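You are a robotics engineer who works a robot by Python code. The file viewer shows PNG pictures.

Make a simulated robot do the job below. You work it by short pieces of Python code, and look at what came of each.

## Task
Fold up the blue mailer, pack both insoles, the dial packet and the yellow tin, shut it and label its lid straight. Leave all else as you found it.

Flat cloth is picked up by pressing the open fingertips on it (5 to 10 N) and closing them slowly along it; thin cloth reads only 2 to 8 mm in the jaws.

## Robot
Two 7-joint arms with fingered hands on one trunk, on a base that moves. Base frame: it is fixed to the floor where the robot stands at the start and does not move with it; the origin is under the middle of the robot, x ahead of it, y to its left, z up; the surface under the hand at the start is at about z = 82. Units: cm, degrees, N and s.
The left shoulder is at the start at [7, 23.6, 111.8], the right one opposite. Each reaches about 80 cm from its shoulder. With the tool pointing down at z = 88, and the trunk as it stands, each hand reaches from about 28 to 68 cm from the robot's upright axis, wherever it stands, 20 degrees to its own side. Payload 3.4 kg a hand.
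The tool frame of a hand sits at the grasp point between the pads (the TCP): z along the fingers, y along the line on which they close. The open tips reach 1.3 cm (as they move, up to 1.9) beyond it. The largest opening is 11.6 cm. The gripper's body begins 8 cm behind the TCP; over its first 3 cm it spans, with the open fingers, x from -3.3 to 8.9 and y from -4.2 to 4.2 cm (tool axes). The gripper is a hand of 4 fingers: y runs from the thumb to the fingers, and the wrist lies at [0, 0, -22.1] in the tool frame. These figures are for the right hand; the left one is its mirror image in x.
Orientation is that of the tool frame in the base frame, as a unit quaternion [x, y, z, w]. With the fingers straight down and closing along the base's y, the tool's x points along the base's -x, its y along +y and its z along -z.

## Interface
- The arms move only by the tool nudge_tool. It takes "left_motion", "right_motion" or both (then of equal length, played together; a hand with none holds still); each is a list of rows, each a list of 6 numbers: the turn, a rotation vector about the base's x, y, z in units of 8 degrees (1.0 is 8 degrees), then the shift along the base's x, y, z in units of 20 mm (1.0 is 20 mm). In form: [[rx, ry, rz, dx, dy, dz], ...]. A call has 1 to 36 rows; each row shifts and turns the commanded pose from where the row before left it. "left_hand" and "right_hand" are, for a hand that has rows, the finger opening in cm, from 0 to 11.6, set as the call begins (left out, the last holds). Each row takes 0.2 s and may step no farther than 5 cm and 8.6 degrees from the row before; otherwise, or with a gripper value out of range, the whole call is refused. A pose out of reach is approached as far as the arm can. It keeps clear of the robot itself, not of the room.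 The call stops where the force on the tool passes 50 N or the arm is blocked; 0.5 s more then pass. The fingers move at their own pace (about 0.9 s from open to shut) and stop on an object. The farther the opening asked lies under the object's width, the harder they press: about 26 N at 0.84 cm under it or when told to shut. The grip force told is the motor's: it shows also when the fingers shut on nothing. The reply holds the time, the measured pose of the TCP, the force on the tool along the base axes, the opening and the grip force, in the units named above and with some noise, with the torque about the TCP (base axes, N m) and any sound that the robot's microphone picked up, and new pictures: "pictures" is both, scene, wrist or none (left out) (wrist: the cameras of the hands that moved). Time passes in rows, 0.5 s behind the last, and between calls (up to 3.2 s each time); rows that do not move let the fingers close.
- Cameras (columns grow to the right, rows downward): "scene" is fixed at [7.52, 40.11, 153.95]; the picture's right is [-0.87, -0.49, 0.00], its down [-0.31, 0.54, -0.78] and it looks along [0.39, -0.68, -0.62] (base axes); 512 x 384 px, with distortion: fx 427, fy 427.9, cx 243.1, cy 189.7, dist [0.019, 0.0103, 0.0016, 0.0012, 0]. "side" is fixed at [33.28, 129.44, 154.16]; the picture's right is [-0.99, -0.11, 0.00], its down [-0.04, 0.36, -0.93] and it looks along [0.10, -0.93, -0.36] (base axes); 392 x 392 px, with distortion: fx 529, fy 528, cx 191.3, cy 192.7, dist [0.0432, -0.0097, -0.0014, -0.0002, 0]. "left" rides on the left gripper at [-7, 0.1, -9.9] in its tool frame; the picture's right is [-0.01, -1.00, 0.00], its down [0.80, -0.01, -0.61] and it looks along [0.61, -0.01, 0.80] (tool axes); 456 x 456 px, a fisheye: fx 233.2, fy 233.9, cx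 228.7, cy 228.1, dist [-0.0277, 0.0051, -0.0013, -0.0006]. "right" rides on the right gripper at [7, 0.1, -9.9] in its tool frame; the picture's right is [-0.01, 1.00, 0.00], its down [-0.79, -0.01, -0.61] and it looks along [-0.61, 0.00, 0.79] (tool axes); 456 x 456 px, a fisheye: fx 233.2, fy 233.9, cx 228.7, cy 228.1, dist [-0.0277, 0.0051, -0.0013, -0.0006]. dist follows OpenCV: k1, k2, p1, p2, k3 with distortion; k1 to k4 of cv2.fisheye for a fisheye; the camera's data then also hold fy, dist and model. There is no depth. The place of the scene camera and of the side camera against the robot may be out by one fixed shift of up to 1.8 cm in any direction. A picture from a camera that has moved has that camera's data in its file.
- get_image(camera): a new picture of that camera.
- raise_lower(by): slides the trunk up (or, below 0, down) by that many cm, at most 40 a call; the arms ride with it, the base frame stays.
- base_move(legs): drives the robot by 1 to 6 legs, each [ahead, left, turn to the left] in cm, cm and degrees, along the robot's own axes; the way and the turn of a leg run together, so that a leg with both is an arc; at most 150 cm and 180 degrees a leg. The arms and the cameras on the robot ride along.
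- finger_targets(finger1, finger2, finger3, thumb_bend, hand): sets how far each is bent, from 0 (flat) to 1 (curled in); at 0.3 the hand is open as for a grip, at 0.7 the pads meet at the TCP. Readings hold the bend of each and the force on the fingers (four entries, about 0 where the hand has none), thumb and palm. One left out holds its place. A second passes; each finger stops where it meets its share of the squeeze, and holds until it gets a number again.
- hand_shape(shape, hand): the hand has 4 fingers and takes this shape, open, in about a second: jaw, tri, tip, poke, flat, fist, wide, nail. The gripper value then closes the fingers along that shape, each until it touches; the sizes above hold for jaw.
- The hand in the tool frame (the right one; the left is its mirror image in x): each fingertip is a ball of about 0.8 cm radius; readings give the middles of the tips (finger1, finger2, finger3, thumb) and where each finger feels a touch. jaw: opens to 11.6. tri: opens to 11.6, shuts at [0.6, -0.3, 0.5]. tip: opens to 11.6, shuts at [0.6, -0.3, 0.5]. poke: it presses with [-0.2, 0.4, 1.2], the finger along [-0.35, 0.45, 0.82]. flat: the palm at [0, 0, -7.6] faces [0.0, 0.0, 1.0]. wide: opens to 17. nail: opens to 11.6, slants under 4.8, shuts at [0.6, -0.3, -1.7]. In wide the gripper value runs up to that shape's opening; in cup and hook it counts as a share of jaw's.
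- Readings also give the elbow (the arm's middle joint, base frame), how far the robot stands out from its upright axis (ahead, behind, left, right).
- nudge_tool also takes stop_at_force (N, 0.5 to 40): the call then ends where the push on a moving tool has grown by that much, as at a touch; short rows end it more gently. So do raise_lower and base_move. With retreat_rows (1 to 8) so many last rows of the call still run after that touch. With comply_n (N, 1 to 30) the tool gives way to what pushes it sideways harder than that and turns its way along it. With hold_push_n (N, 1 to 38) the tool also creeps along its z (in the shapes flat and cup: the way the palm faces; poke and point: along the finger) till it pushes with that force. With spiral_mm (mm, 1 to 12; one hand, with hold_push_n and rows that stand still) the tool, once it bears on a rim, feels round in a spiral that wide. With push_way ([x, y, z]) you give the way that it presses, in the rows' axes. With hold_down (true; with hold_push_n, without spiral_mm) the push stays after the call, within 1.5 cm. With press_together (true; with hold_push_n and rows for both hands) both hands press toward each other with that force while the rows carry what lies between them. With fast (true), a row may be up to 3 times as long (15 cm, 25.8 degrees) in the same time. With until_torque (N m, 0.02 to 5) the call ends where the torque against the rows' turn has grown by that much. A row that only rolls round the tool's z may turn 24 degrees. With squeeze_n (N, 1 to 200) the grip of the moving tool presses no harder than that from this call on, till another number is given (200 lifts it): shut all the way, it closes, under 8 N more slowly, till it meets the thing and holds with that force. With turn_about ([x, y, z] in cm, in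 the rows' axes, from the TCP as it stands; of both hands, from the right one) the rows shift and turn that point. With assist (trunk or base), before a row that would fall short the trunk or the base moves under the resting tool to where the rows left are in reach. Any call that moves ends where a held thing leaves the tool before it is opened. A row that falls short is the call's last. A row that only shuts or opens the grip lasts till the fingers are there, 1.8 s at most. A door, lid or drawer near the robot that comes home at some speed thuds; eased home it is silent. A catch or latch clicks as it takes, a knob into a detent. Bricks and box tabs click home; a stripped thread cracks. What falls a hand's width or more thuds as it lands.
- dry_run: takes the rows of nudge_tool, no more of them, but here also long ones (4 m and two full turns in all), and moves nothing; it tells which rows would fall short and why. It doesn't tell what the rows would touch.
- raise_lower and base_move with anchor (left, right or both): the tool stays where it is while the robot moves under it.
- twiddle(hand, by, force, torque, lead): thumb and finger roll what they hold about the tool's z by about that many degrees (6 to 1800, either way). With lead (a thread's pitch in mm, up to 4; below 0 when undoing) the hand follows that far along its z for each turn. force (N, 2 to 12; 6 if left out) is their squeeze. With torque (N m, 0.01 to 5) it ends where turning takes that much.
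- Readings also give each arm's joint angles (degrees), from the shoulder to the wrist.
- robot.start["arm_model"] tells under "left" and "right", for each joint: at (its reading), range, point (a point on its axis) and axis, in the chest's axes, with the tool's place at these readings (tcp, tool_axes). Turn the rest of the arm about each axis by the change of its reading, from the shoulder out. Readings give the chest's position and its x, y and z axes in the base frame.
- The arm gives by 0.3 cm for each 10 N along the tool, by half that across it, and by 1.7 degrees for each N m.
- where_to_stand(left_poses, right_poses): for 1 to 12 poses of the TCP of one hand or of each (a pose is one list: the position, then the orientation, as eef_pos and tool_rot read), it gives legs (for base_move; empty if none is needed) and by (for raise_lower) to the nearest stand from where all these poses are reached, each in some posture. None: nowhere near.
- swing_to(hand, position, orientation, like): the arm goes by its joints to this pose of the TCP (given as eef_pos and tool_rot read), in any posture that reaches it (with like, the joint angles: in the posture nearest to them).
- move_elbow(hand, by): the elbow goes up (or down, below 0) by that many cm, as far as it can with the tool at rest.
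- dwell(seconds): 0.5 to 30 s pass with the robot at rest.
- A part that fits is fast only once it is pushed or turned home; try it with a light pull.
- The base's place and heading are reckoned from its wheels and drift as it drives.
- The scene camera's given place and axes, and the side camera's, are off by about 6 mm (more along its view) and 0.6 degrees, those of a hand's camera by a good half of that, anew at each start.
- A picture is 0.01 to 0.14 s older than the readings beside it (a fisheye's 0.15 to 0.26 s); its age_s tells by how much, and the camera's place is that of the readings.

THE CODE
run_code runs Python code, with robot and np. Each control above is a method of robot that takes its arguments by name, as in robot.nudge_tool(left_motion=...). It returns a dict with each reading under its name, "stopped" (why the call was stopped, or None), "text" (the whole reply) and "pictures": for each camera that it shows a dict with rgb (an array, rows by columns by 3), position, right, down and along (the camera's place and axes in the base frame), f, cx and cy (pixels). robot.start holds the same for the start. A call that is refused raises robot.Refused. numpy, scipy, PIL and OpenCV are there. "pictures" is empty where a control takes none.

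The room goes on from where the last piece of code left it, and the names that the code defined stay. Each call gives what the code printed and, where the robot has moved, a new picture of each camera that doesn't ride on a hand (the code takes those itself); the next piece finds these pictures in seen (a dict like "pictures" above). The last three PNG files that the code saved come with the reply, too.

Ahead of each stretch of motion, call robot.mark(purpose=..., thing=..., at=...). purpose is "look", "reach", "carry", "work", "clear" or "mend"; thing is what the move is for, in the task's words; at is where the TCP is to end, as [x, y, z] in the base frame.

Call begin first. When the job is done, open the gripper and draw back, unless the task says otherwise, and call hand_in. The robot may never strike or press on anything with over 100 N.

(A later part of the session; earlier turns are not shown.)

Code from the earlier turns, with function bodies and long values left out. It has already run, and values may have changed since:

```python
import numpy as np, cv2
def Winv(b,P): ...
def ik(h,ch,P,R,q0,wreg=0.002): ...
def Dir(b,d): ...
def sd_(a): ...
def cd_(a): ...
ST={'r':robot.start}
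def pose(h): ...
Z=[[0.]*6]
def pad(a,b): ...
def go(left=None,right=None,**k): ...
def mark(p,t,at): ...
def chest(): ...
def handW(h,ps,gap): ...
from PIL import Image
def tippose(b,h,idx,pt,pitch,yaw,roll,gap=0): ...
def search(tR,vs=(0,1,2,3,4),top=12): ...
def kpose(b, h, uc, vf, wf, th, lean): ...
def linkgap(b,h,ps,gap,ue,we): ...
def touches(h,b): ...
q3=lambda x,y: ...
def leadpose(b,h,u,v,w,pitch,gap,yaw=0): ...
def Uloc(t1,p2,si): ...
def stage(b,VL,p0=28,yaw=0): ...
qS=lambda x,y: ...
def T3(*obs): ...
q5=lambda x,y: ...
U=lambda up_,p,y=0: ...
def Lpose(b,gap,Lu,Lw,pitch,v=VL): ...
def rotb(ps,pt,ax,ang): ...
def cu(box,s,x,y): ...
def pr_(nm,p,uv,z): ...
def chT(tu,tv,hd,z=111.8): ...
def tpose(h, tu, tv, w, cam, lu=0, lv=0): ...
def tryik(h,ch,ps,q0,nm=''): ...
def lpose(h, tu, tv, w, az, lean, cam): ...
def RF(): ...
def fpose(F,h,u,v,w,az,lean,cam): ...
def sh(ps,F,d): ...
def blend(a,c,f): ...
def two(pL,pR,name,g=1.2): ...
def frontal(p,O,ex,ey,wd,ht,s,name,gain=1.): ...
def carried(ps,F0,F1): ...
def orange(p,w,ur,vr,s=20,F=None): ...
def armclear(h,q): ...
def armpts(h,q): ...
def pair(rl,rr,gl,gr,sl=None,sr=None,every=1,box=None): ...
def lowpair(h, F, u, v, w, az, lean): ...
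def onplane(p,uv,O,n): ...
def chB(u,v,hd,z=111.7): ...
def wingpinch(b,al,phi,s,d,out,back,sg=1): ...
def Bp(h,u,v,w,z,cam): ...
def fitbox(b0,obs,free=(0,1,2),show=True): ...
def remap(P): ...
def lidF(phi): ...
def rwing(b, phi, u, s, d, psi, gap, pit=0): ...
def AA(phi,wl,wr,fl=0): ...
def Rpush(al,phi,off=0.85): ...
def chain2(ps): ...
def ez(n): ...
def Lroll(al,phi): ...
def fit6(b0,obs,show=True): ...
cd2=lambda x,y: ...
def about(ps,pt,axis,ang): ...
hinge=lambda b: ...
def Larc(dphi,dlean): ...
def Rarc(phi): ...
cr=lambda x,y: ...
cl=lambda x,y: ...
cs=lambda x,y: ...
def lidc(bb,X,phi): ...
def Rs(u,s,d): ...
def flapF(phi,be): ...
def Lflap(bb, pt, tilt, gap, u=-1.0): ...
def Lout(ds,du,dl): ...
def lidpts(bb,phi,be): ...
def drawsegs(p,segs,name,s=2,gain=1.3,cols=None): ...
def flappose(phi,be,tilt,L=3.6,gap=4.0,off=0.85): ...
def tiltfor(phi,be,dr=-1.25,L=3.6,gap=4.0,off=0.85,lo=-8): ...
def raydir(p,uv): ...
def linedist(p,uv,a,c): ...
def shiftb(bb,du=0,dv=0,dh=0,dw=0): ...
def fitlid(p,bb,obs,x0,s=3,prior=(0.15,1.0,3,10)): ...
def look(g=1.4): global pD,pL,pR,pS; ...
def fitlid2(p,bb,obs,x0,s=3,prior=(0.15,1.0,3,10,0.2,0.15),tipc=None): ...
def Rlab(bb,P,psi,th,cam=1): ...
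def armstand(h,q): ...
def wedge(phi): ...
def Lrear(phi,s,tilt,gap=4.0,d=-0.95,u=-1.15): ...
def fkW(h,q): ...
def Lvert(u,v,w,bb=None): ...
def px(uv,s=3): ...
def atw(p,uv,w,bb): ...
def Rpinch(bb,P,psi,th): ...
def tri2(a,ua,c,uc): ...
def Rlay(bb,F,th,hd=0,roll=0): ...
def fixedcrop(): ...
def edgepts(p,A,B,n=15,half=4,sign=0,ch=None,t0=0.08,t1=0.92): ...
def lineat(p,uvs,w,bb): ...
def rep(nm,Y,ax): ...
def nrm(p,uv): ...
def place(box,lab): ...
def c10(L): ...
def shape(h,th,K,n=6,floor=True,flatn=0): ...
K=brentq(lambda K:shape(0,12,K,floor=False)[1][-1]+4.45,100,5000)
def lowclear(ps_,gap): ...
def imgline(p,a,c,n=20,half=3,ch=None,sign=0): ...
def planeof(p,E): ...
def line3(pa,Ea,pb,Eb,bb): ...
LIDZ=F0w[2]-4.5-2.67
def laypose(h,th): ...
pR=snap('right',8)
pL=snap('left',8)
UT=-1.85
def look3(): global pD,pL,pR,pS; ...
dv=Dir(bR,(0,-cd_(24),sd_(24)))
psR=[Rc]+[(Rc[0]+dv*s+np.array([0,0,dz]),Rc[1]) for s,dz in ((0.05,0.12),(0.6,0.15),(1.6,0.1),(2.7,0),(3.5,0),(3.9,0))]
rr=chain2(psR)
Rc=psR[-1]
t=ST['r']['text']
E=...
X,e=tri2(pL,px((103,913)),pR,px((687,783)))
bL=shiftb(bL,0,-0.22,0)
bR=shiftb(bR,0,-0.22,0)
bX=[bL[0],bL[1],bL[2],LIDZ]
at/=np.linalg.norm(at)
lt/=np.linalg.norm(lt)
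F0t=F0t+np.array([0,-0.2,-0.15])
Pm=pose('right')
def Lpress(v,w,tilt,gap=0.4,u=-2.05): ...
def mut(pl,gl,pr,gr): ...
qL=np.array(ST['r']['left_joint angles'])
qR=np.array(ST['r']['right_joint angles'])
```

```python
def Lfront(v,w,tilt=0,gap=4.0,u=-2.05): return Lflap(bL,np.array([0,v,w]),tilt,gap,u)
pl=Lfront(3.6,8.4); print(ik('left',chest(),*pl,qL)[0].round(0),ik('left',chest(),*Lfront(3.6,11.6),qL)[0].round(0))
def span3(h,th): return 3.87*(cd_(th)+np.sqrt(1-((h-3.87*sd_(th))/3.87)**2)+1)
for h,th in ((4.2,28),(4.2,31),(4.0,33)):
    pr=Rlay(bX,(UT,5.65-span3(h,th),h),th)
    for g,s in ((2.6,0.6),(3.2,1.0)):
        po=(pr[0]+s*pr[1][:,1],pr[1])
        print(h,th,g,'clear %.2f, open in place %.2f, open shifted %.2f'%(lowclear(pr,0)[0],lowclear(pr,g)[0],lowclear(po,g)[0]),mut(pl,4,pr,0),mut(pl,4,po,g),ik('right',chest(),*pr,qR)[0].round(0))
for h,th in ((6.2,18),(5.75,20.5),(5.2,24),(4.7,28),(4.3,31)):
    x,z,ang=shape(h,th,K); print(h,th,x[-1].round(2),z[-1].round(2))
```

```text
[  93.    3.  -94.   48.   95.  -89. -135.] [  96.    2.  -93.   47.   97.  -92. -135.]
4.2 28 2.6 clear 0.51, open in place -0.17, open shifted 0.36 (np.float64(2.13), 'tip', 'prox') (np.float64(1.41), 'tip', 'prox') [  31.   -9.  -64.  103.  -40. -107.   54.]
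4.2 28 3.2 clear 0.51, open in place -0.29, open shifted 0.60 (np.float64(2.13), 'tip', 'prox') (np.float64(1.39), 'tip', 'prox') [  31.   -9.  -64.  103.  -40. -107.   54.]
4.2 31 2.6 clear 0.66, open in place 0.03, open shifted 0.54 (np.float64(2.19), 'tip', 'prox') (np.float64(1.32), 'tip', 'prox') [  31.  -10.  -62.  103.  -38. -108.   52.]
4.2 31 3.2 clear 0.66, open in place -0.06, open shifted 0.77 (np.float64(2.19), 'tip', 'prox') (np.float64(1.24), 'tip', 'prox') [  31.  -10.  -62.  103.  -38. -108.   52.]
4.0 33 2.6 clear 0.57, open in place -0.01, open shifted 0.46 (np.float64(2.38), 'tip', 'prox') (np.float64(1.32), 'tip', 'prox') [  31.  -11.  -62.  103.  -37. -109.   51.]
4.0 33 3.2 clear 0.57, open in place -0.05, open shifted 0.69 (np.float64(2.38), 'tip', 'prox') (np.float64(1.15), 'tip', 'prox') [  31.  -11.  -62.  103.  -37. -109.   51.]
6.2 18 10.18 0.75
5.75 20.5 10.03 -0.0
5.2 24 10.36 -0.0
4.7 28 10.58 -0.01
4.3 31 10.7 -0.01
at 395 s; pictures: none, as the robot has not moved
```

```python
VT=5.85
endp=laypose(6.2,18)[0]; v1=VT-10.18; v0=-8.67
psR=[Rc]+[Rlay(bX,(UT,v0+(v1-v0)*f,h),th) for f,h,th in ((0.02,5.9,24.5),(0.12,6.15,21),(0.35,6.25,18.5),(0.62,6.25,18),(0.87,6.22,18),(1,6.2,18))]
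Lm=pose('left'); P0=Winv(bL,Lm[0]); print(P0)
psL=[Lm]+[Lvert(-2.05,v,w) for v,w in ((P0[1],P0[2]+0.7),(P0[1]+0.3,P0[2]+1.9),(5.1,12.0),(5.5,12.3))]
rl,rr=pad(chain2(psL),chain2(psR)); pair(rl,rr,0.4,0,sl=Lm,sr=Rc,every=2); t=robot.dry_run(left_motion=rl,right_motion=rr)['text']; print(t); assert 'every row' in t
mark('mend','label',psR[-1][0])
r=go(rl,rr)
Lc=psL[-1]; Rc=psR[-1]
look3()
```

```text
[-1.98448085  4.22333983  9.21259351]
l [-15.2  14.7   9.7] e0.0 st37.7 q[  95    8  -94   59   96  -90 -129] r [-14.7   2.9  13.1] e0.0 st27.2 q[  30   -8  -70  109  -45 -113   54]  mut 4.9
l [-15.1  15.5  11.8] e0.0 st37.8 q[  97    6  -93   54   97  -92 -132] r [-14.6   4.4  13.6] e0.0 st26.2 q[  31   -6  -71  108  -48 -109   58]  mut 4.4
l [-15.1  15.9  12.1] e0.0 st37.8 q[  97    5  -93   52   97  -92 -133] r [-14.4   6.6  13.6] e0.0 st25.8 q[  33   -6  -69  105  -46 -105   58]  mut 2.7
l [-15.1  15.9  12.1] e0.0 st37.8 q[  97    5  -93   52   97  -92 -133] r [-14.4   7.2  13.5] e0.0 st25.7 q[  33   -6  -68  104  -45 -105   58]  mut 2.2
every row is in reach
left fingertips at the last pose, as now bent (base frame): [[58.6, -0.3, 93.1], [57.8, -4.0, 93.2], [59.7, -4.4, 93.1], [60.7, -0.7, 93.1]]
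right fingertips at the last pose, as now bent (base frame): [[52.3, 2.6, 95.8], [50.6, -0.8, 96.0], [50.3, -0.8, 94.8], [51.9, 2.5, 94.4]]
t 396.7 stopped: None
  | left joints allow a turn about the tool's z of: [40.0, -300.0]
  | right joints allow a turn about the tool's z of: [0.0, -240.0]
  | stops so far: 1
  left P [59.24, -2.33, 93.63] F [0.0, -0.9, 0.2] T [-0.04, -0.02, 0.0] gap 0.51 grip 0.0 ff [0.1, 0.0, 0.0, 0.0, 0.1, 0.0] q [96.4, 5.2, -92.7, 53.8, 96.8, -92.3, -131.7]
  right P [51.1, 0.97, 95.4] F [-0.3, 0.2, 0.5] T [0.0, -0.01, 0.02] gap 0.81 grip 0.5 ff [0.0, 0.1, 1.0, 0.1, 1.1, 0.1] q [28.4, -8.3, -66.0, 104.5, -50.5, -102.3, 55.2]
    right_touch [None, None, [-1.85, -0.7, 0.53], [1.84, -0.58, 0.49]]
[[-0.2   4.43 11.31]
 [-4.    4.43 11.47]
 [-3.92  6.49 11.3 ]
 [-0.21  6.49 11.44]]
[[ 0.55 -1.99 13.82]
 [-3.19 -2.86 14.24]
 [-3.21 -3.47 11.99]
 [ 0.38 -2.73 11.88]]
at 397 s; pictures: scene, side, a.png, b.png, c.png
```

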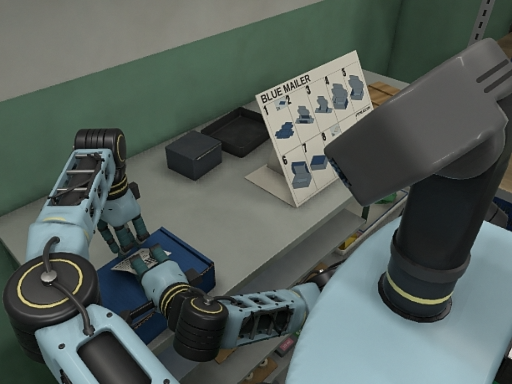

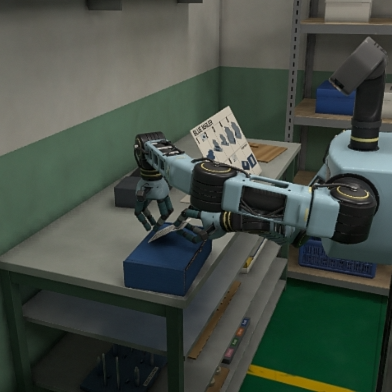

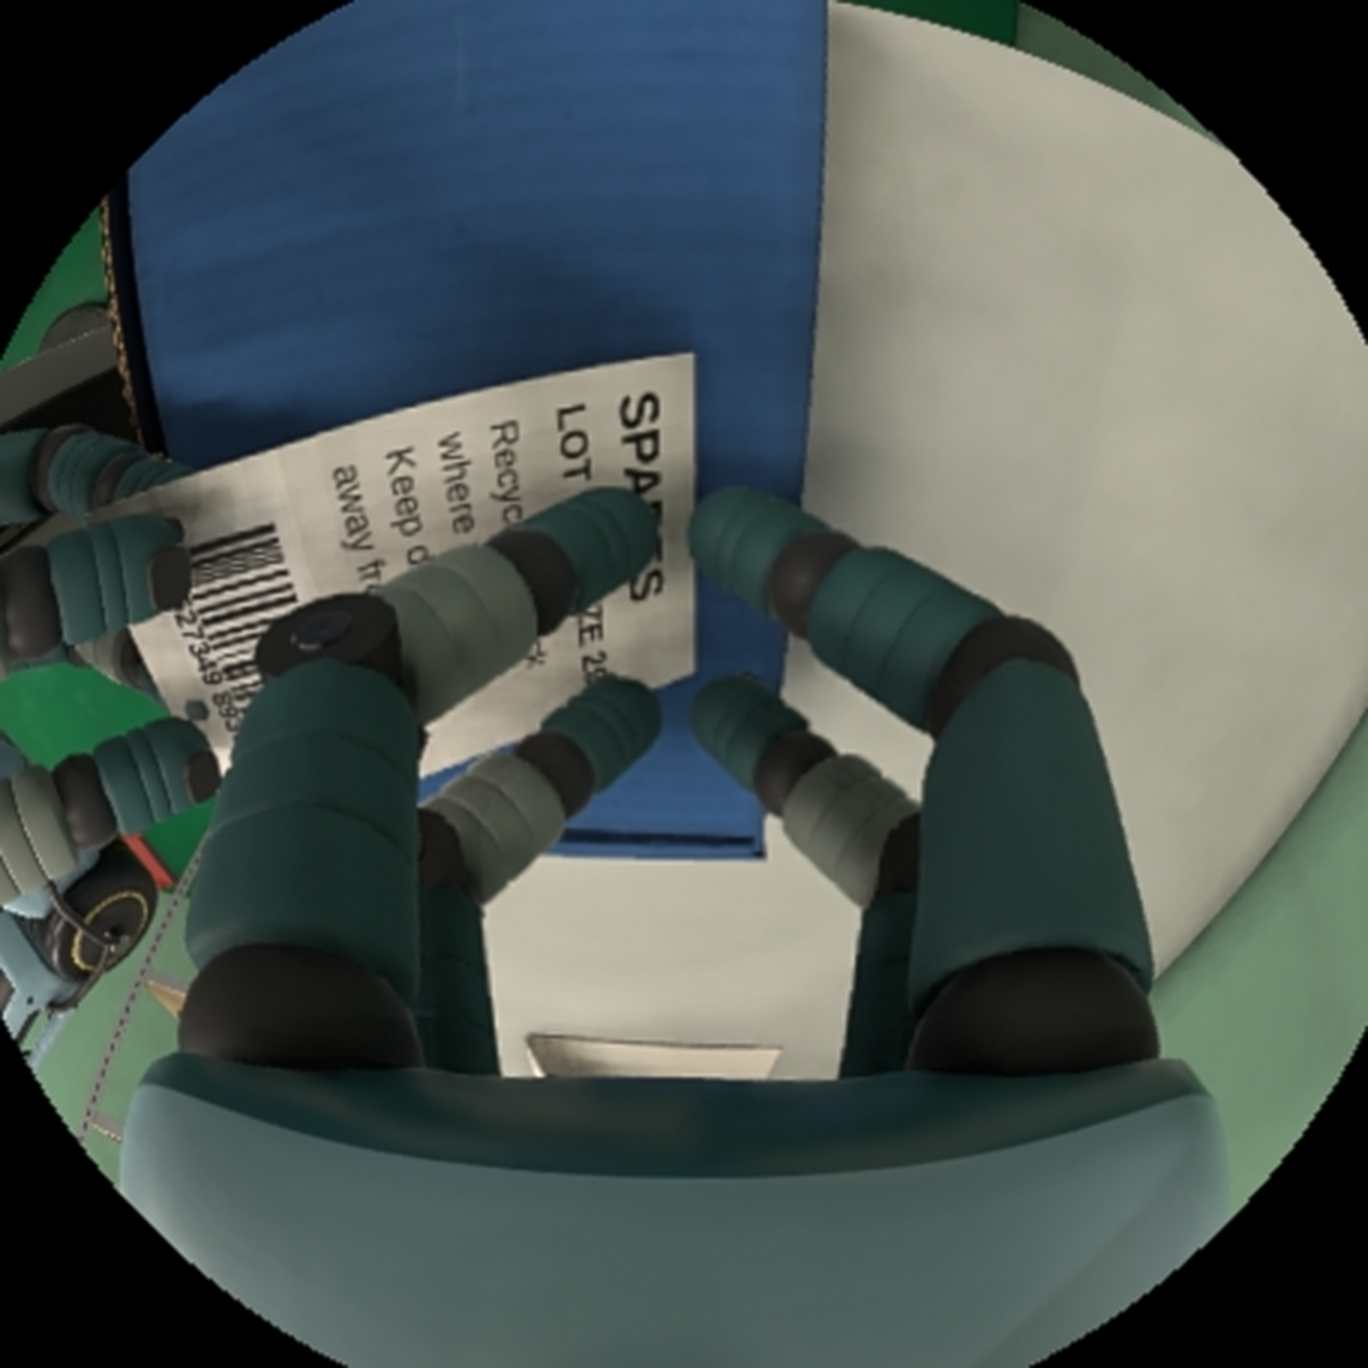

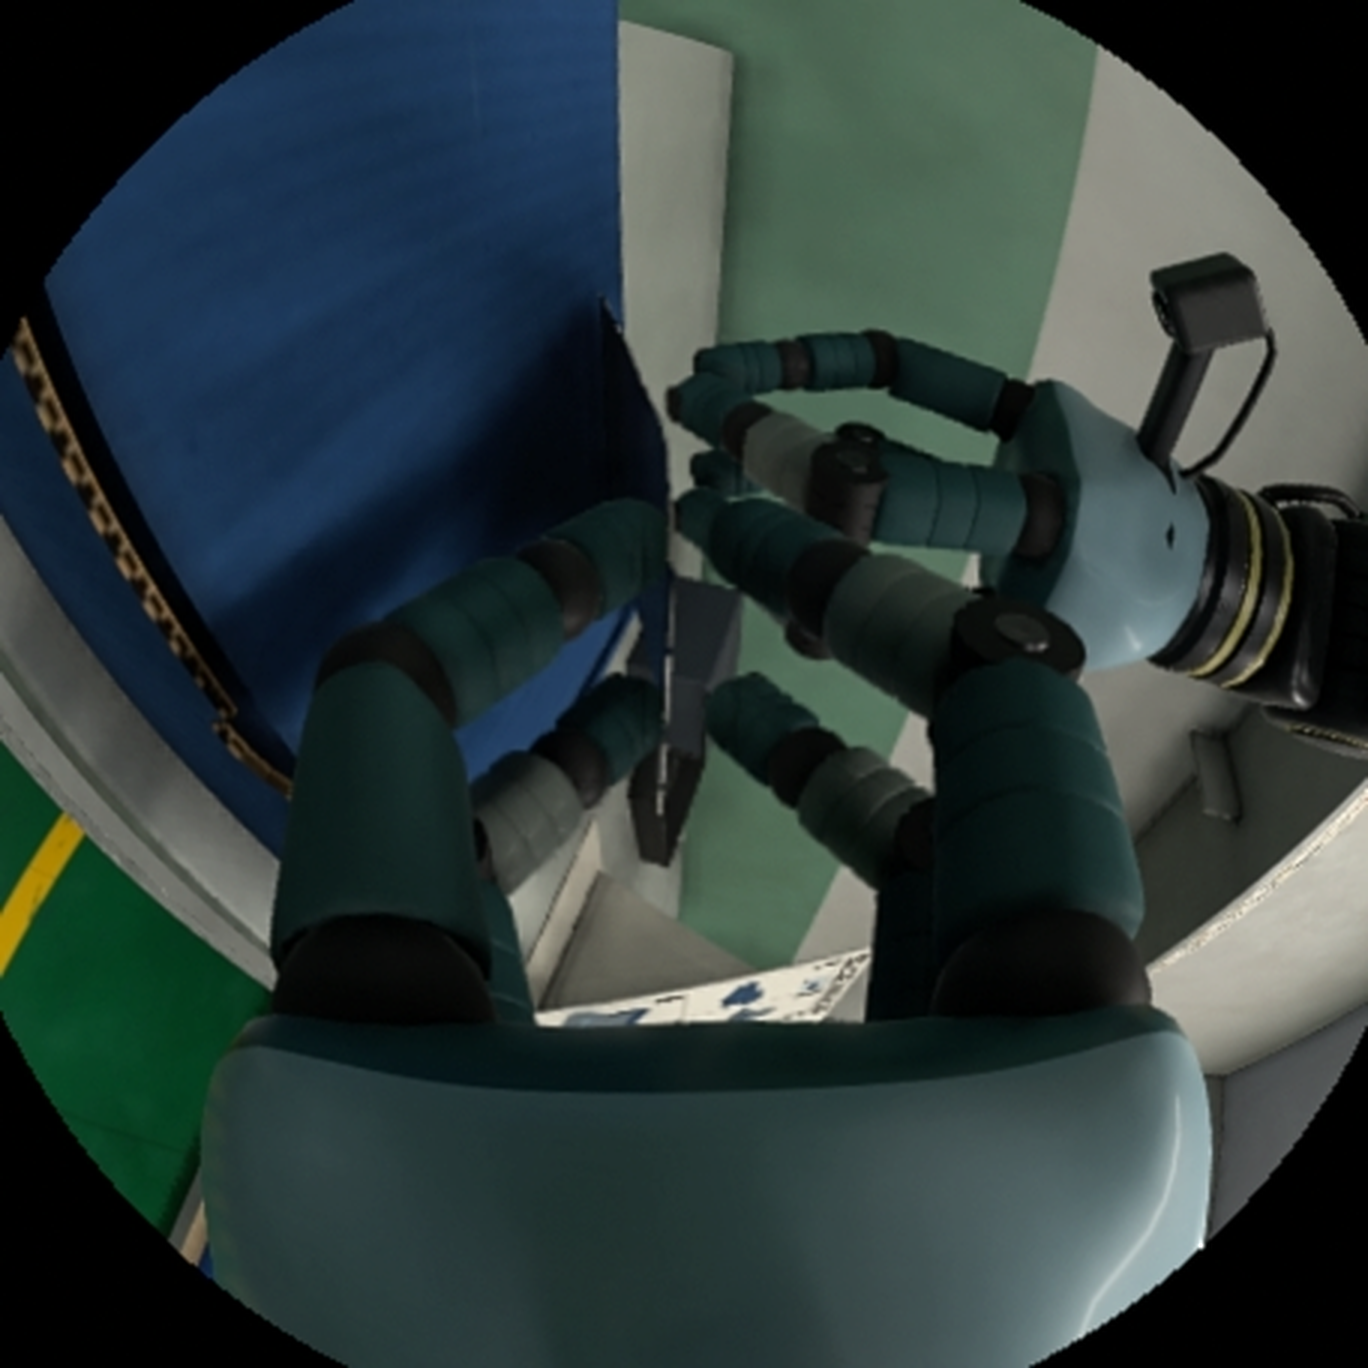

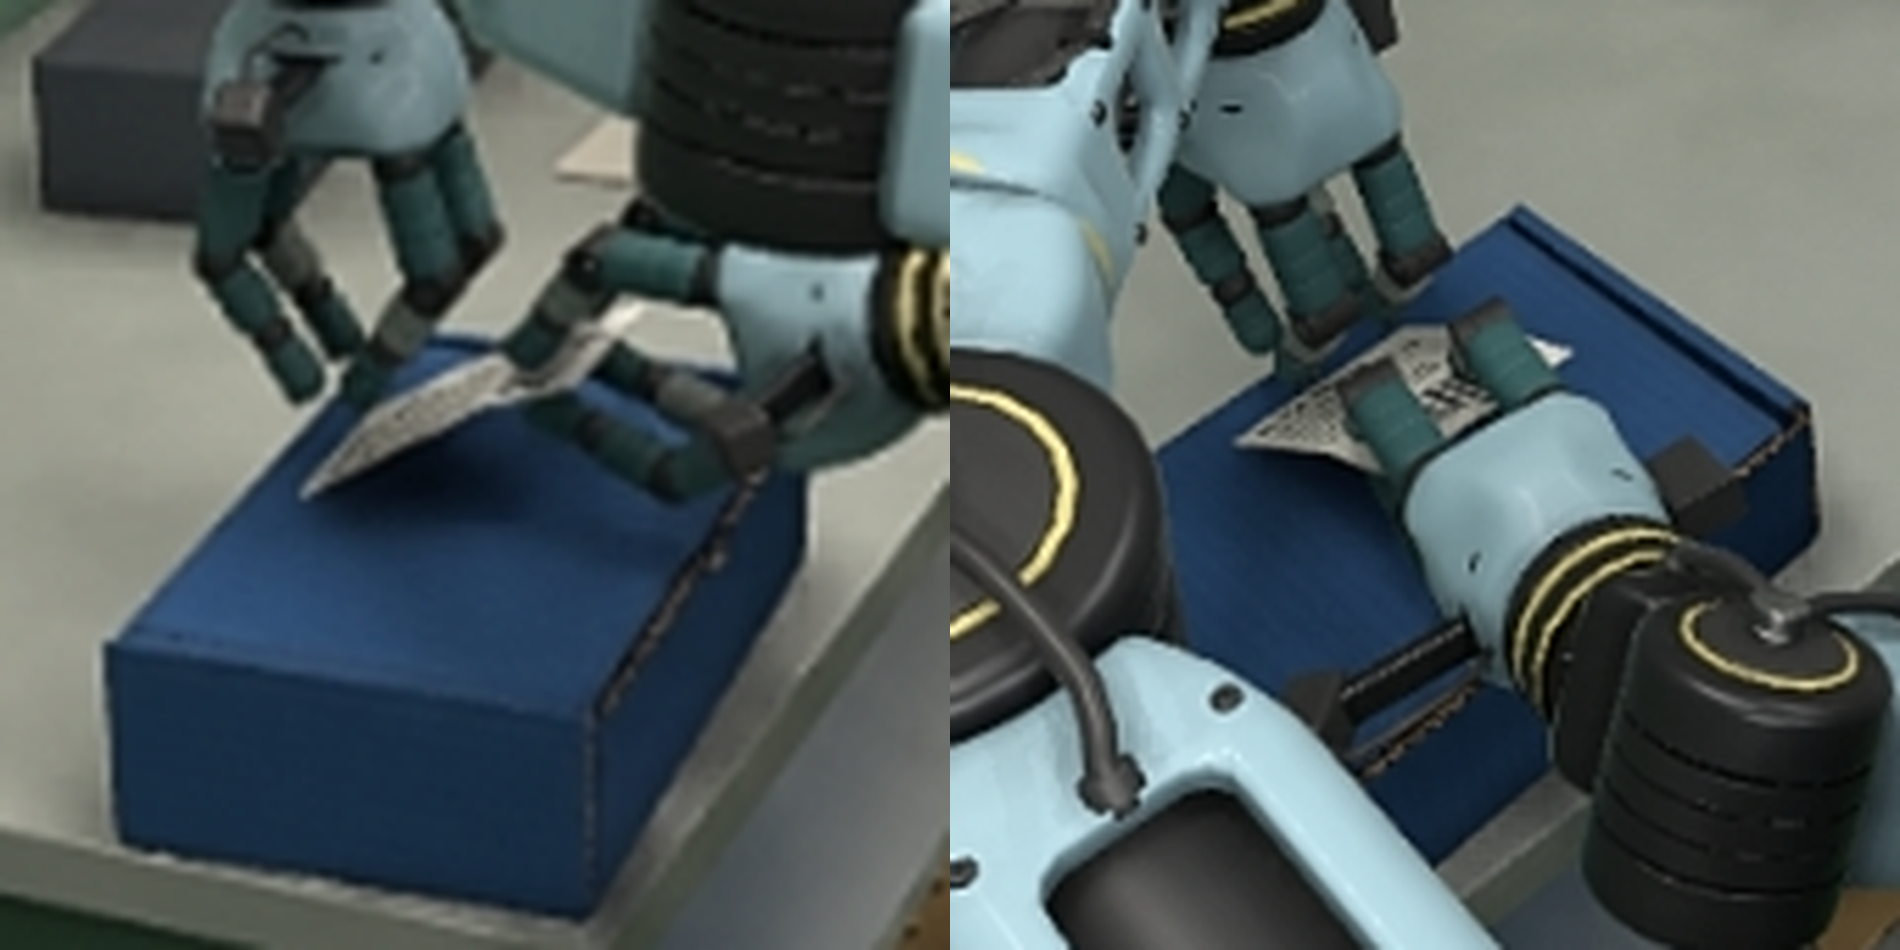

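```python
X,e=tri2(pL,px((694,352)),pR,px((602,294))); print('label BL',Winv(bL,X).round(2),e)
E=np.vstack([imgline(pL,px((695,365)),px((697,490)),n=12,ch=0),imgline(pL,px((696,570)),px((696,660)),n=8,ch=0)])
for w in (7.5,7.8): k=rep('label far',lineat(pL,E,w,bL),0); print(atw(pL,px((694,352)),w,bL).round(2),atw(pL,px((696,672)),w,bL).round(2))
E=np.vstack([imgline(pL,px((828,20)),px((821,250)),ch=0),imgline(pL,px((820,270)),px((804,490)),ch=0),imgline(pL,px((787,640)),px((783,690)),n=5,ch=0)])
rep('back',lineat(pL,E,7.48,bL),0)
print('lid L',atw(pL,px((129,170)),7.45,bL).round(2),'lid R',atw(pL,px((660,833)),7.45,bL).round(2),'box R',atw(pL,px((660,857)),7.45,bL).round(2))
Image.fromarray(np.clip(pR['rgb'].astype(float)*3.5,0,255).astype(np.uint8)).crop((150,85,310,285)).resize((1120,1400),Image.LANCZOS).save('b.png')
```

```text
label BL [2.09 5.71 8.15] 0.19843998604637147
label far at0 5.70 slope -0.78 deg rms 0.006 range -5.4..1.6
[1.87 5.69 7.5 ] [-5.77  5.84  7.5 ]
label far at0 5.70 slope -0.78 deg rms 0.006 range -5.2..1.7
[1.93 5.69 7.8 ] [-5.55  5.83  7.8 ]
back at0 8.00 slope 0.21 deg rms 0.009 range -6.3..9.0
lid L [ 8.38 -7.24  7.45] lid R [-11.81   4.86   7.45] box R [-12.98   4.84   7.45]
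at 397 s; pictures: b.png
```

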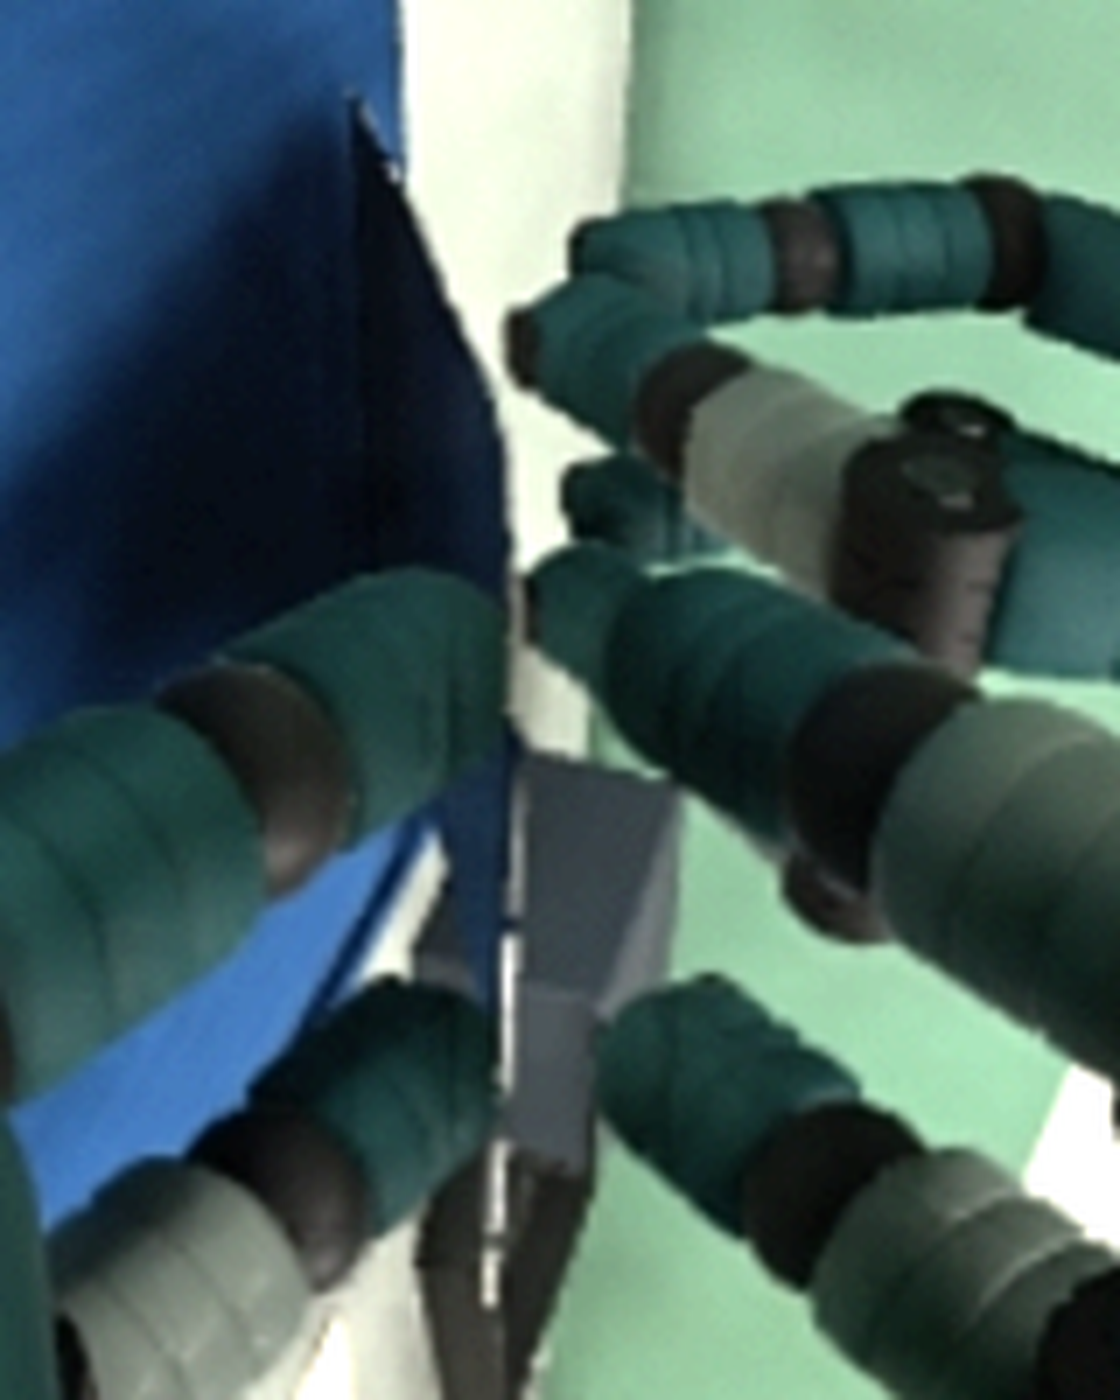

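```python
F0t[1]=-0.64
Pm=pose('right'); F=Winv(bX,Rc[0]+Rc[1]@F0t); print('F0 now',F.round(2))
hE,thE=4.05,30; vE=5.72-span3(hE,thE); print(vE)
psR=[Rc]
for f in (0.15,0.42,0.7,0.92,1.0):
    h=F[2]+(hE-F[2])*f; v=F[1]+(vE-F[1])*(1-(1-f)**1.6); hd=-1.0*min(1,f*1.4)
    psR.append(Rlay(bX,(F[0]+0.1*min(1,f*1.4),v,h),18+(thE-18)*f,hd)); print(round(h,2),round(v,2),'%.2f %s'%lowclear(psR[-1],0.9))
psL=[Lc]+[Lfront(v,w) for v,w in ((3.1,11.8),(3.4,11.5),(3.5,10.9),(3.5,10.3),(3.5,9.9),(3.5,9.8))]
rl,rr=pad(chain2(psL),chain2(psR)); pair(rl,rr,4.0,0.9,sl=Lc,sr=Rc,every=1); t=robot.dry_run(left_motion=rl,right_motion=rr)['text']; print(t); assert 'every row' in t
mark('mend','label',psR[-1][0])
r=go(rl,rr,left_hand=4.0)
Lc=psL[-1]; Rc=psR[-1]
look3()
```

```text
F0 now [-1.86 -4.46  5.79]
-4.742455677051329
5.53 -4.53 1.56 prox
5.06 -4.63 1.24 prox
4.57 -4.7 0.91 prox
4.19 -4.74 0.67 prox
4.05 -4.74 0.58 prox
l [-15.1  16.3  12.1] e0.0 st37.8 q[  97    4  -93   51   97  -93 -133] r [-14.4   7.1  13.2] e0.0 st27.4 q[  28   -9  -65  104  -49 -103   54]  mut 1.6
l [-15.1  16.6  11.8] e0.0 st37.8 q[  96    3  -93   49   96  -92 -134] r [-14.3   7.   12.7] e0.0 st27.9 q[  28  -10  -64  104  -48 -104   53]  mut 2.0
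l [-15.1  16.7  11.2] e0.0 st37.8 q[  96    3  -93   49   96  -92 -134] r [-14.3   7.   12.1] e0.0 st28.4 q[  28  -11  -62  103  -46 -105   51]  mut 2.1
l [-15.1  16.7  10.6] e0.0 st37.8 q[  95    3  -93   49   96  -91 -134] r [-14.3   6.9  11.7] e0.0 st28.8 q[  28  -12  -61  103  -44 -106   50]  mut 2.1
l [-15.1  16.7  10.2] e0.0 st37.8 q[  95    3  -94   49   96  -91 -134] r [-14.3   6.9  11.5] e0.0 st28.9 q[  28  -13  -61  102  -44 -106   50]  mut 2.0
l [-15.1  16.7  10.1] e0.0 st37.8 q[  95    3  -94   49   96  -91 -134] r [-14.3   6.9  11.5] e0.0 st28.9 q[  28  -13  -61  102  -44 -106   50]  mut 1.9
every row is in reach
left fingertips at the last pose, as now bent (base frame): [[59.4, -0.5, 91.1], [58.6, -4.2, 91.2], [60.6, -4.6, 91.1], [61.4, -0.9, 91.2]]
right fingertips at the last pose, as now bent (base frame): [[52.5, 2.5, 93.9], [50.8, -0.9, 94.4], [49.8, -0.7, 92.3], [51.4, 2.7, 92.1]]
t 398.3 stopped: None
  | left joints allow a turn about the tool's z of: [30.0, -310.0]
  | right joints allow a turn about the tool's z of: [0.0, -230.0]
  | stops so far: 1
  left P [59.91, -2.52, 91.63] F [-0.4, -0.1, 0.1] T [0.02, 0.0, 0.04] gap 4.05 grip 0.0 ff [0.1, 0.0, 0.1, 0.1, 0.1, 0.1] q [94.3, 3.8, -93.4, 50.7, 95.6, -90.5, -133.5]
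  right P [50.89, 1.13, 93.57] F [-1.0, -0.1, 0.5] T [0.0, -0.01, -0.01] gap 0.82 grip 0.5 ff [0.0, 0.1, 1.1, 0.1, 1.0, 0.1] q [31.9, -10.4, -63.4, 102.7, -38.9, -109.4, 53.0]
    right_touch [None, None, [-1.95, -0.69, 0.57], [1.85, -0.53, 0.51]]
[[-0.3   3.4   9.29]
 [-4.03  3.29  9.35]
 [-3.96  8.94  9.32]
 [-0.25  8.97  9.4 ]]
[[ 0.65 -2.13 11.76]
 [-3.09 -2.94 12.34]
 [-3.09 -3.99 10.26]
 [ 0.5  -3.25 10.01]]
at 398 s; pictures: scene, side, a.png, b.png, c.png
```

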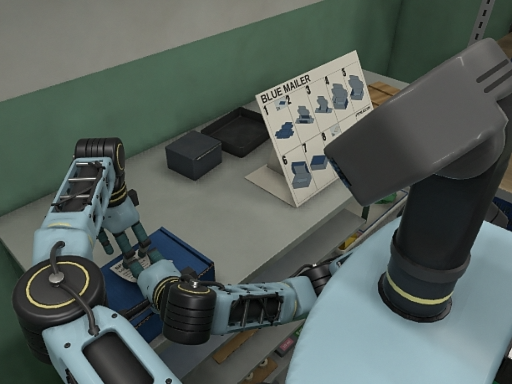

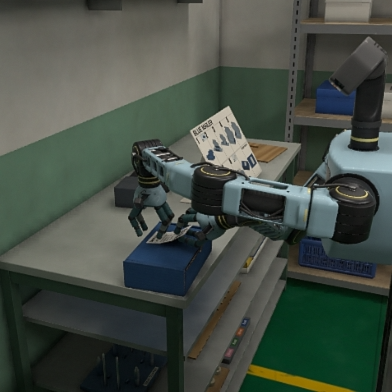

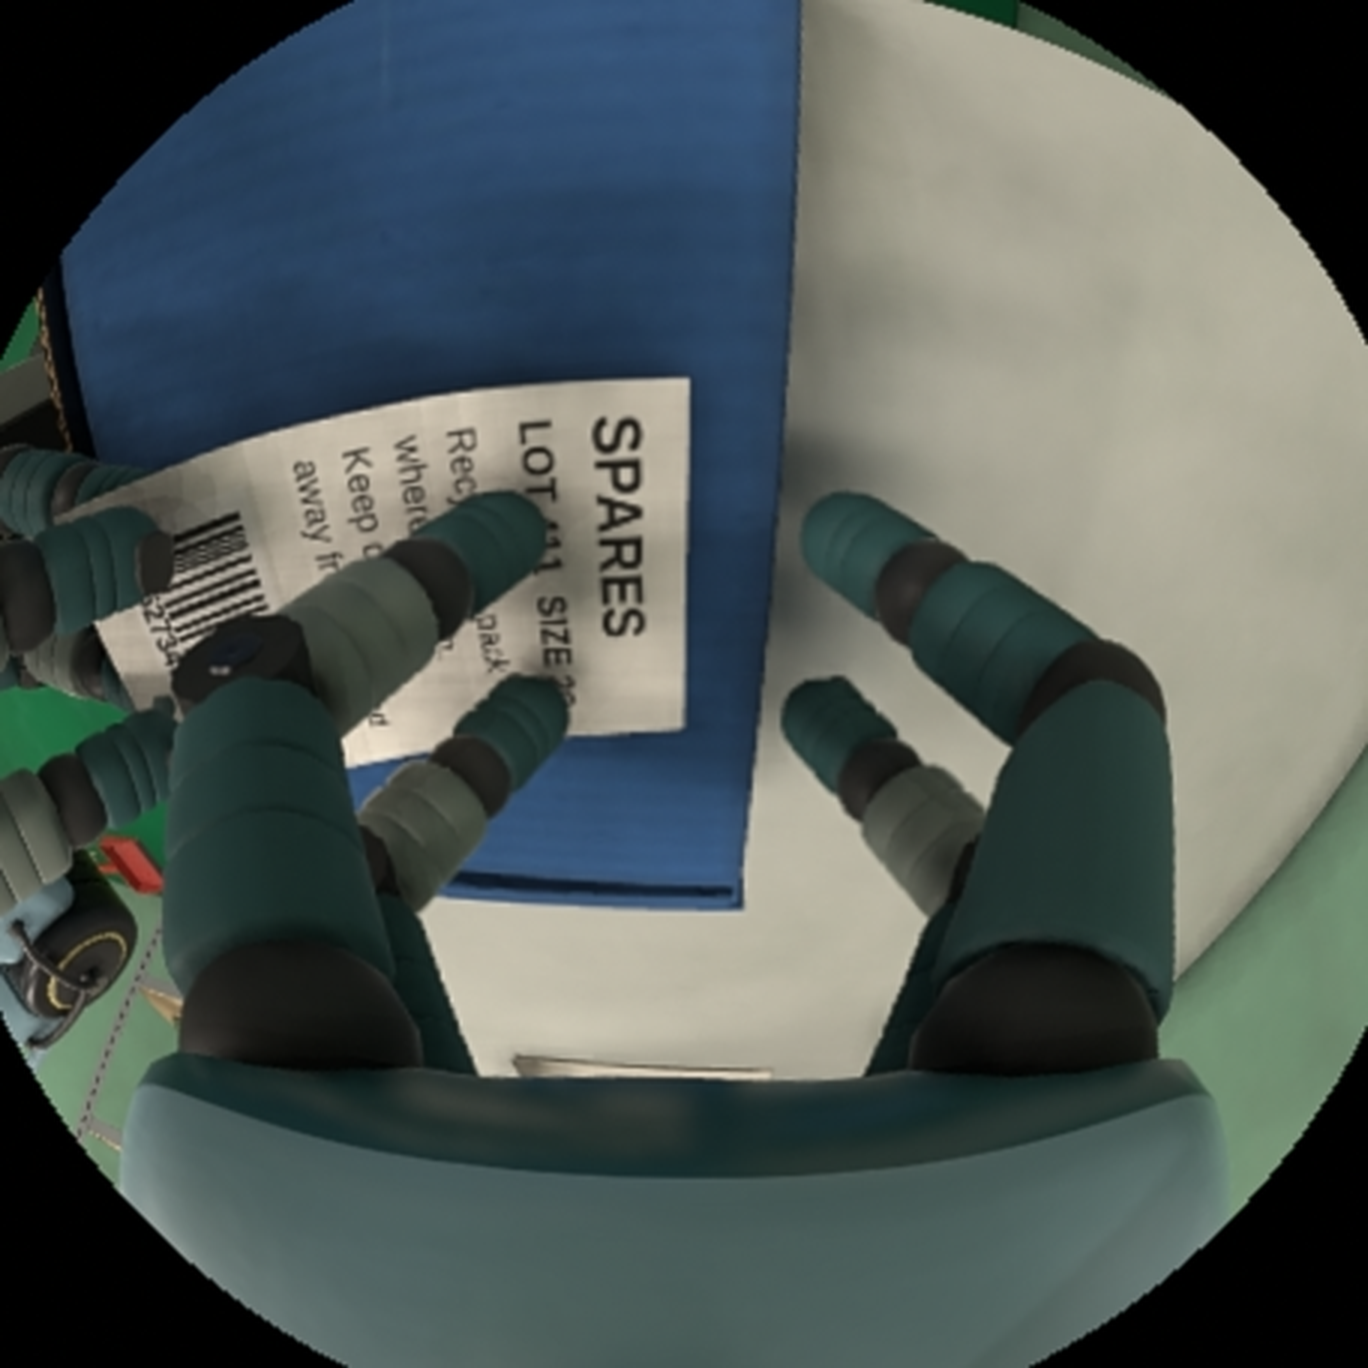

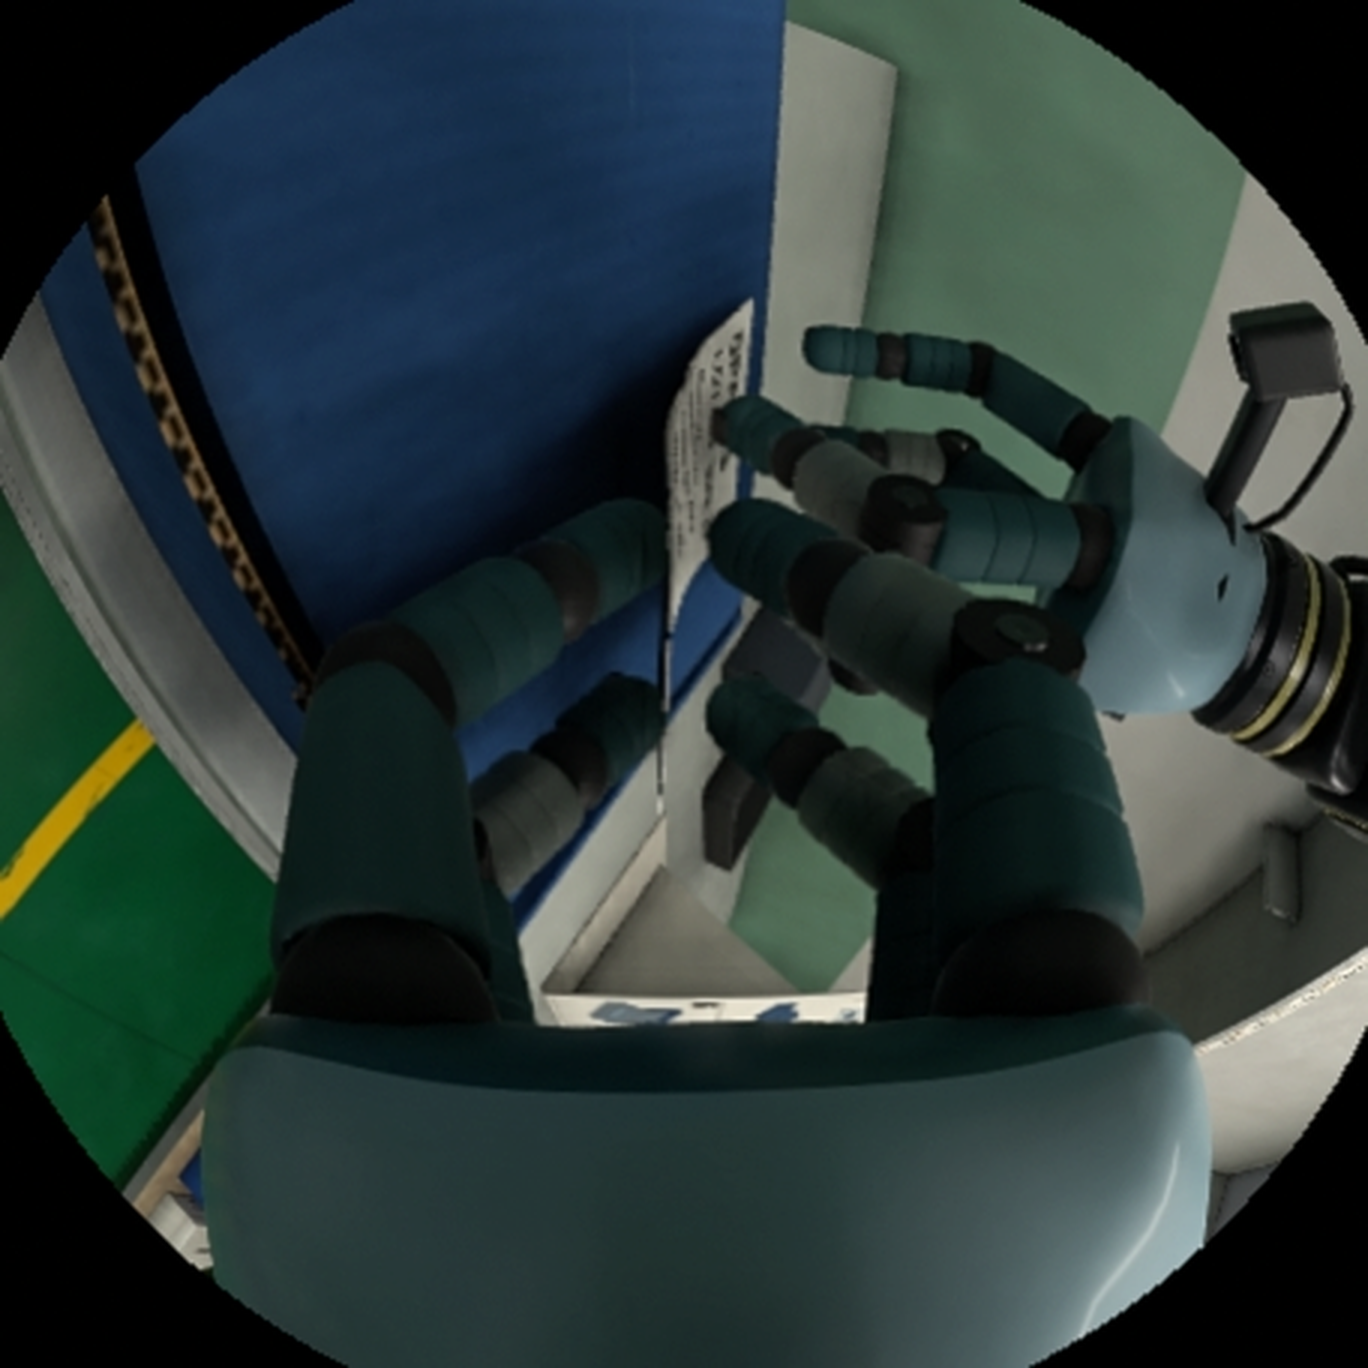

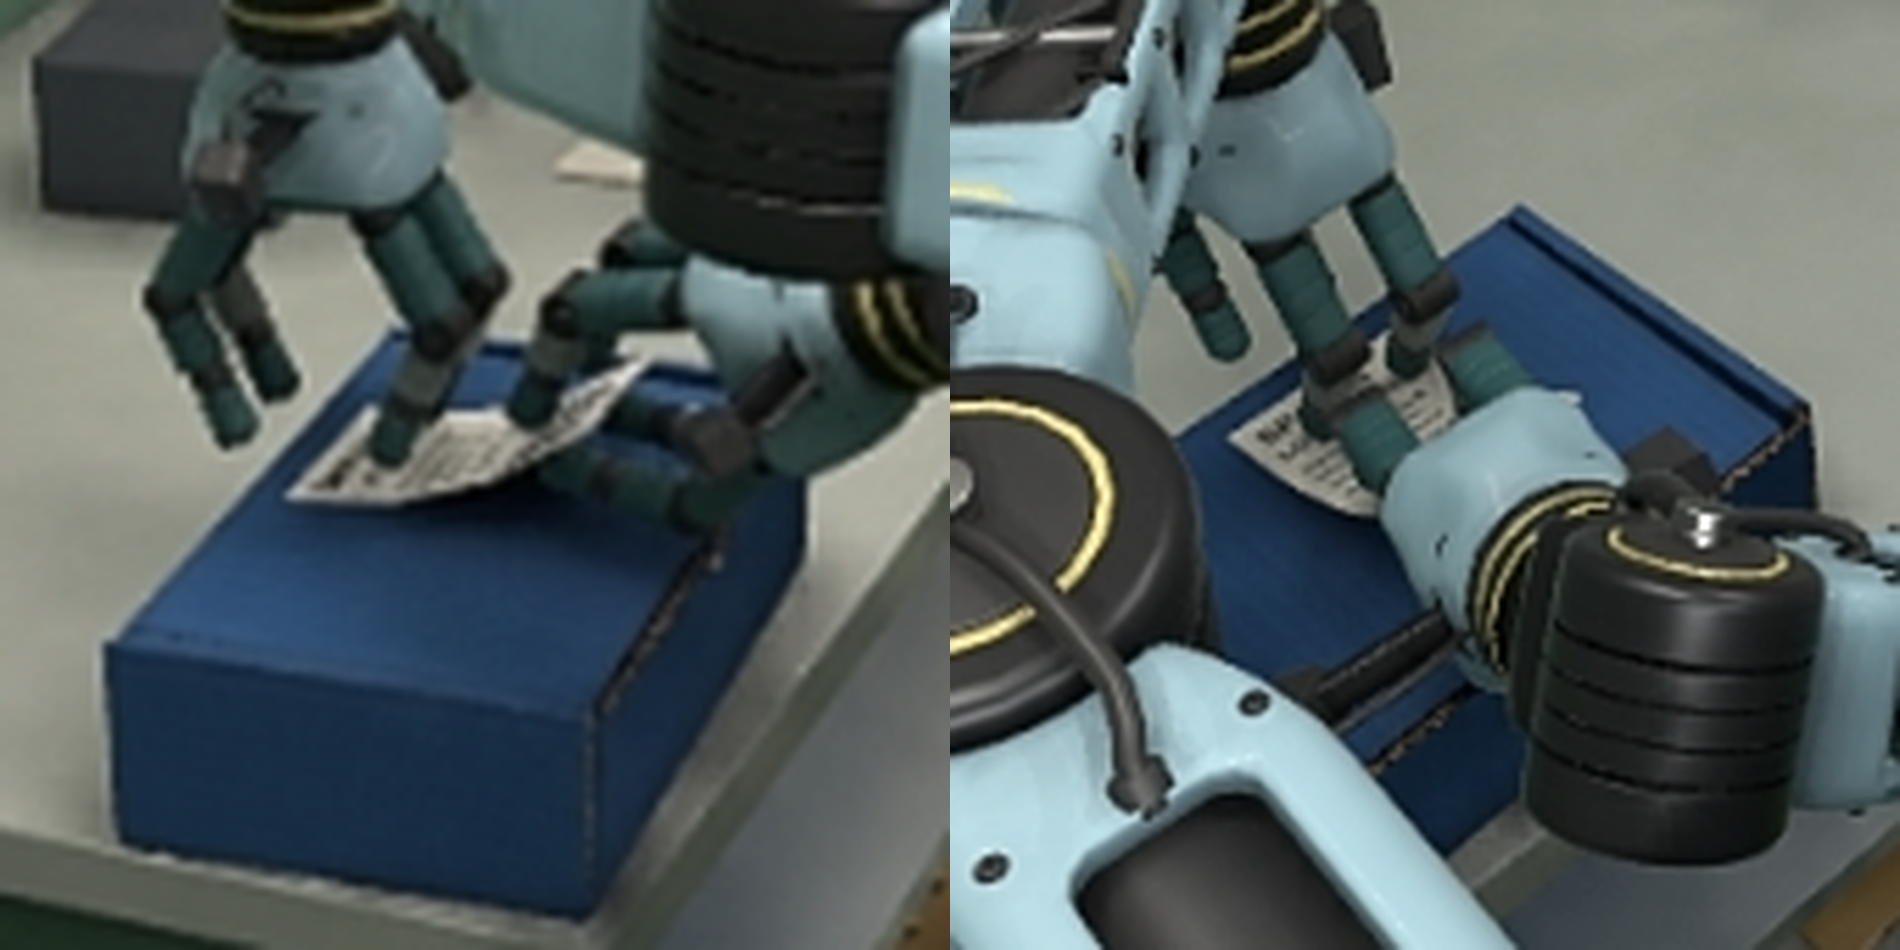

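```python
def chk(lab,back,corners):
    E=np.vstack([imgline(pL,px(a),px(c),n=14,ch=0) for a,c in lab]); k=rep('label far',lineat(pL,E,7.55,bL),0)
    E=np.vstack([imgline(pL,px(a),px(c),n=14,ch=0) for a,c in back]); k2=rep('back',lineat(pL,E,7.48,bL),0)
    print([atw(pL,px(c),7.55,bL).round(2).tolist() for c in corners],'angle %.2f'%np.degrees(k[0]-k2[0]),'from back %.2f'%(np.polyval(k2,-2)-np.polyval(k,-2)))
chk([((690,392),(689,550)),((689,550),(685,715))],[((801,20),(794,270)),((794,270),(776,550)),((776,550),(746,830))],[(690,378),(685,729)])
```

```text
label far at0 6.53 slope 0.26 deg rms 0.010 range -5.3..1.6
back at0 8.16 slope 0.05 deg rms 0.011 range -9.2..8.3
[[1.85, 6.54, 7.55], [-5.71, 6.54, 7.55]] angle 0.21 from back 1.64
at 398 s; pictures: none, as the robot has not moved
```

```python
psR=[Rc]+[(Rc[0]+Dir(bR,(0,-d,0)),Rc[1]) for d in (0.2,0.35)]
psL=[Lc,Lfront(3.6,9.65),Lfront(3.7,9.4)]
mark('work','label',Lfront(3.7,8.5)[0])
r=go(chain2(psL),chain2(psR)); Rc=psR[-1]
r=go(Z*8,None,hold_push_n=14,hold_down=True)
look3()
```

```text
t 399.3 stopped: None
  | left joints allow a turn about the tool's z of: [30.0, -310.0]
  | right joints allow a turn about the tool's z of: [0.0, -230.0]
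  | stops so far: 1
  left P [60.06, -2.63, 91.1] F [-0.1, 0.4, -0.1] T [0.02, 0.01, -0.01] gap 4.05 grip 0.0 ff [0.0, 0.0, 0.1, 0.0, 0.0, 0.0] q [93.8, 3.3, -93.5, 49.7, 95.3, -90.2, -133.9]
  right P [50.6, 1.18, 93.45] F [-0.8, -0.2, -0.4] T [0.0, -0.01, -0.02] gap 0.82 grip 0.4 ff [0.0, 0.0, 1.0, 0.0, 1.0, 0.0] q [31.6, -10.3, -63.8, 103.3, -39.3, -109.8, 53.0]
    right_touch [None, None, [-1.91, -0.7, 0.5], [1.84, -0.42, 0.43]]
t 401.2 stopped: None
  | left joints allow a turn about the tool's z of: [30.0, -310.0]
  | stops so far: 1
  left P [60.01, -2.56, 90.73] F [1.3, -1.1, 14.8] T [0.14, 0.4, 0.03] gap 3.99 grip 0.1 ff [9.2, 5.5, 0.0, 0.0, 0.1, 0.0] q [93.1, 2.7, -93.3, 48.2, 95.3, -90.5, -134.7]
    left_mean force [0.29, -0.28, 12.03]
    left_touch [[-1.88, 3.04, 1.24], [1.81, 2.9, 1.4], None, None]
  right P [50.45, 1.19, 93.58] F [1.0, 0.5, 0.0] T [0.0, 0.0, 0.0] gap 0.83 grip 0.6 ff [0.0, 0.0, 0.7, 0.1, 0.7, 0.1] q [31.5, -10.3, -63.7, 103.1, -39.2, -109.7, 53.0]
    right_mean force [0.64, -0.08, -0.55]
    right_touch [None, None, [-1.88, -0.69, 0.45], [1.85, -0.47, 0.5]]
[[-0.31  3.46  8.36]
 [-4.02  3.54  8.38]
 [-3.97  9.05  8.4 ]
 [-0.26  9.06  8.47]]
[[ 0.61 -2.57 11.77]
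 [-3.13 -3.38 12.35]
 [-3.13 -4.44 10.27]
 [ 0.46 -3.69 10.02]]
at 401 s; pictures: scene, side, a.png, b.png, c.png
```

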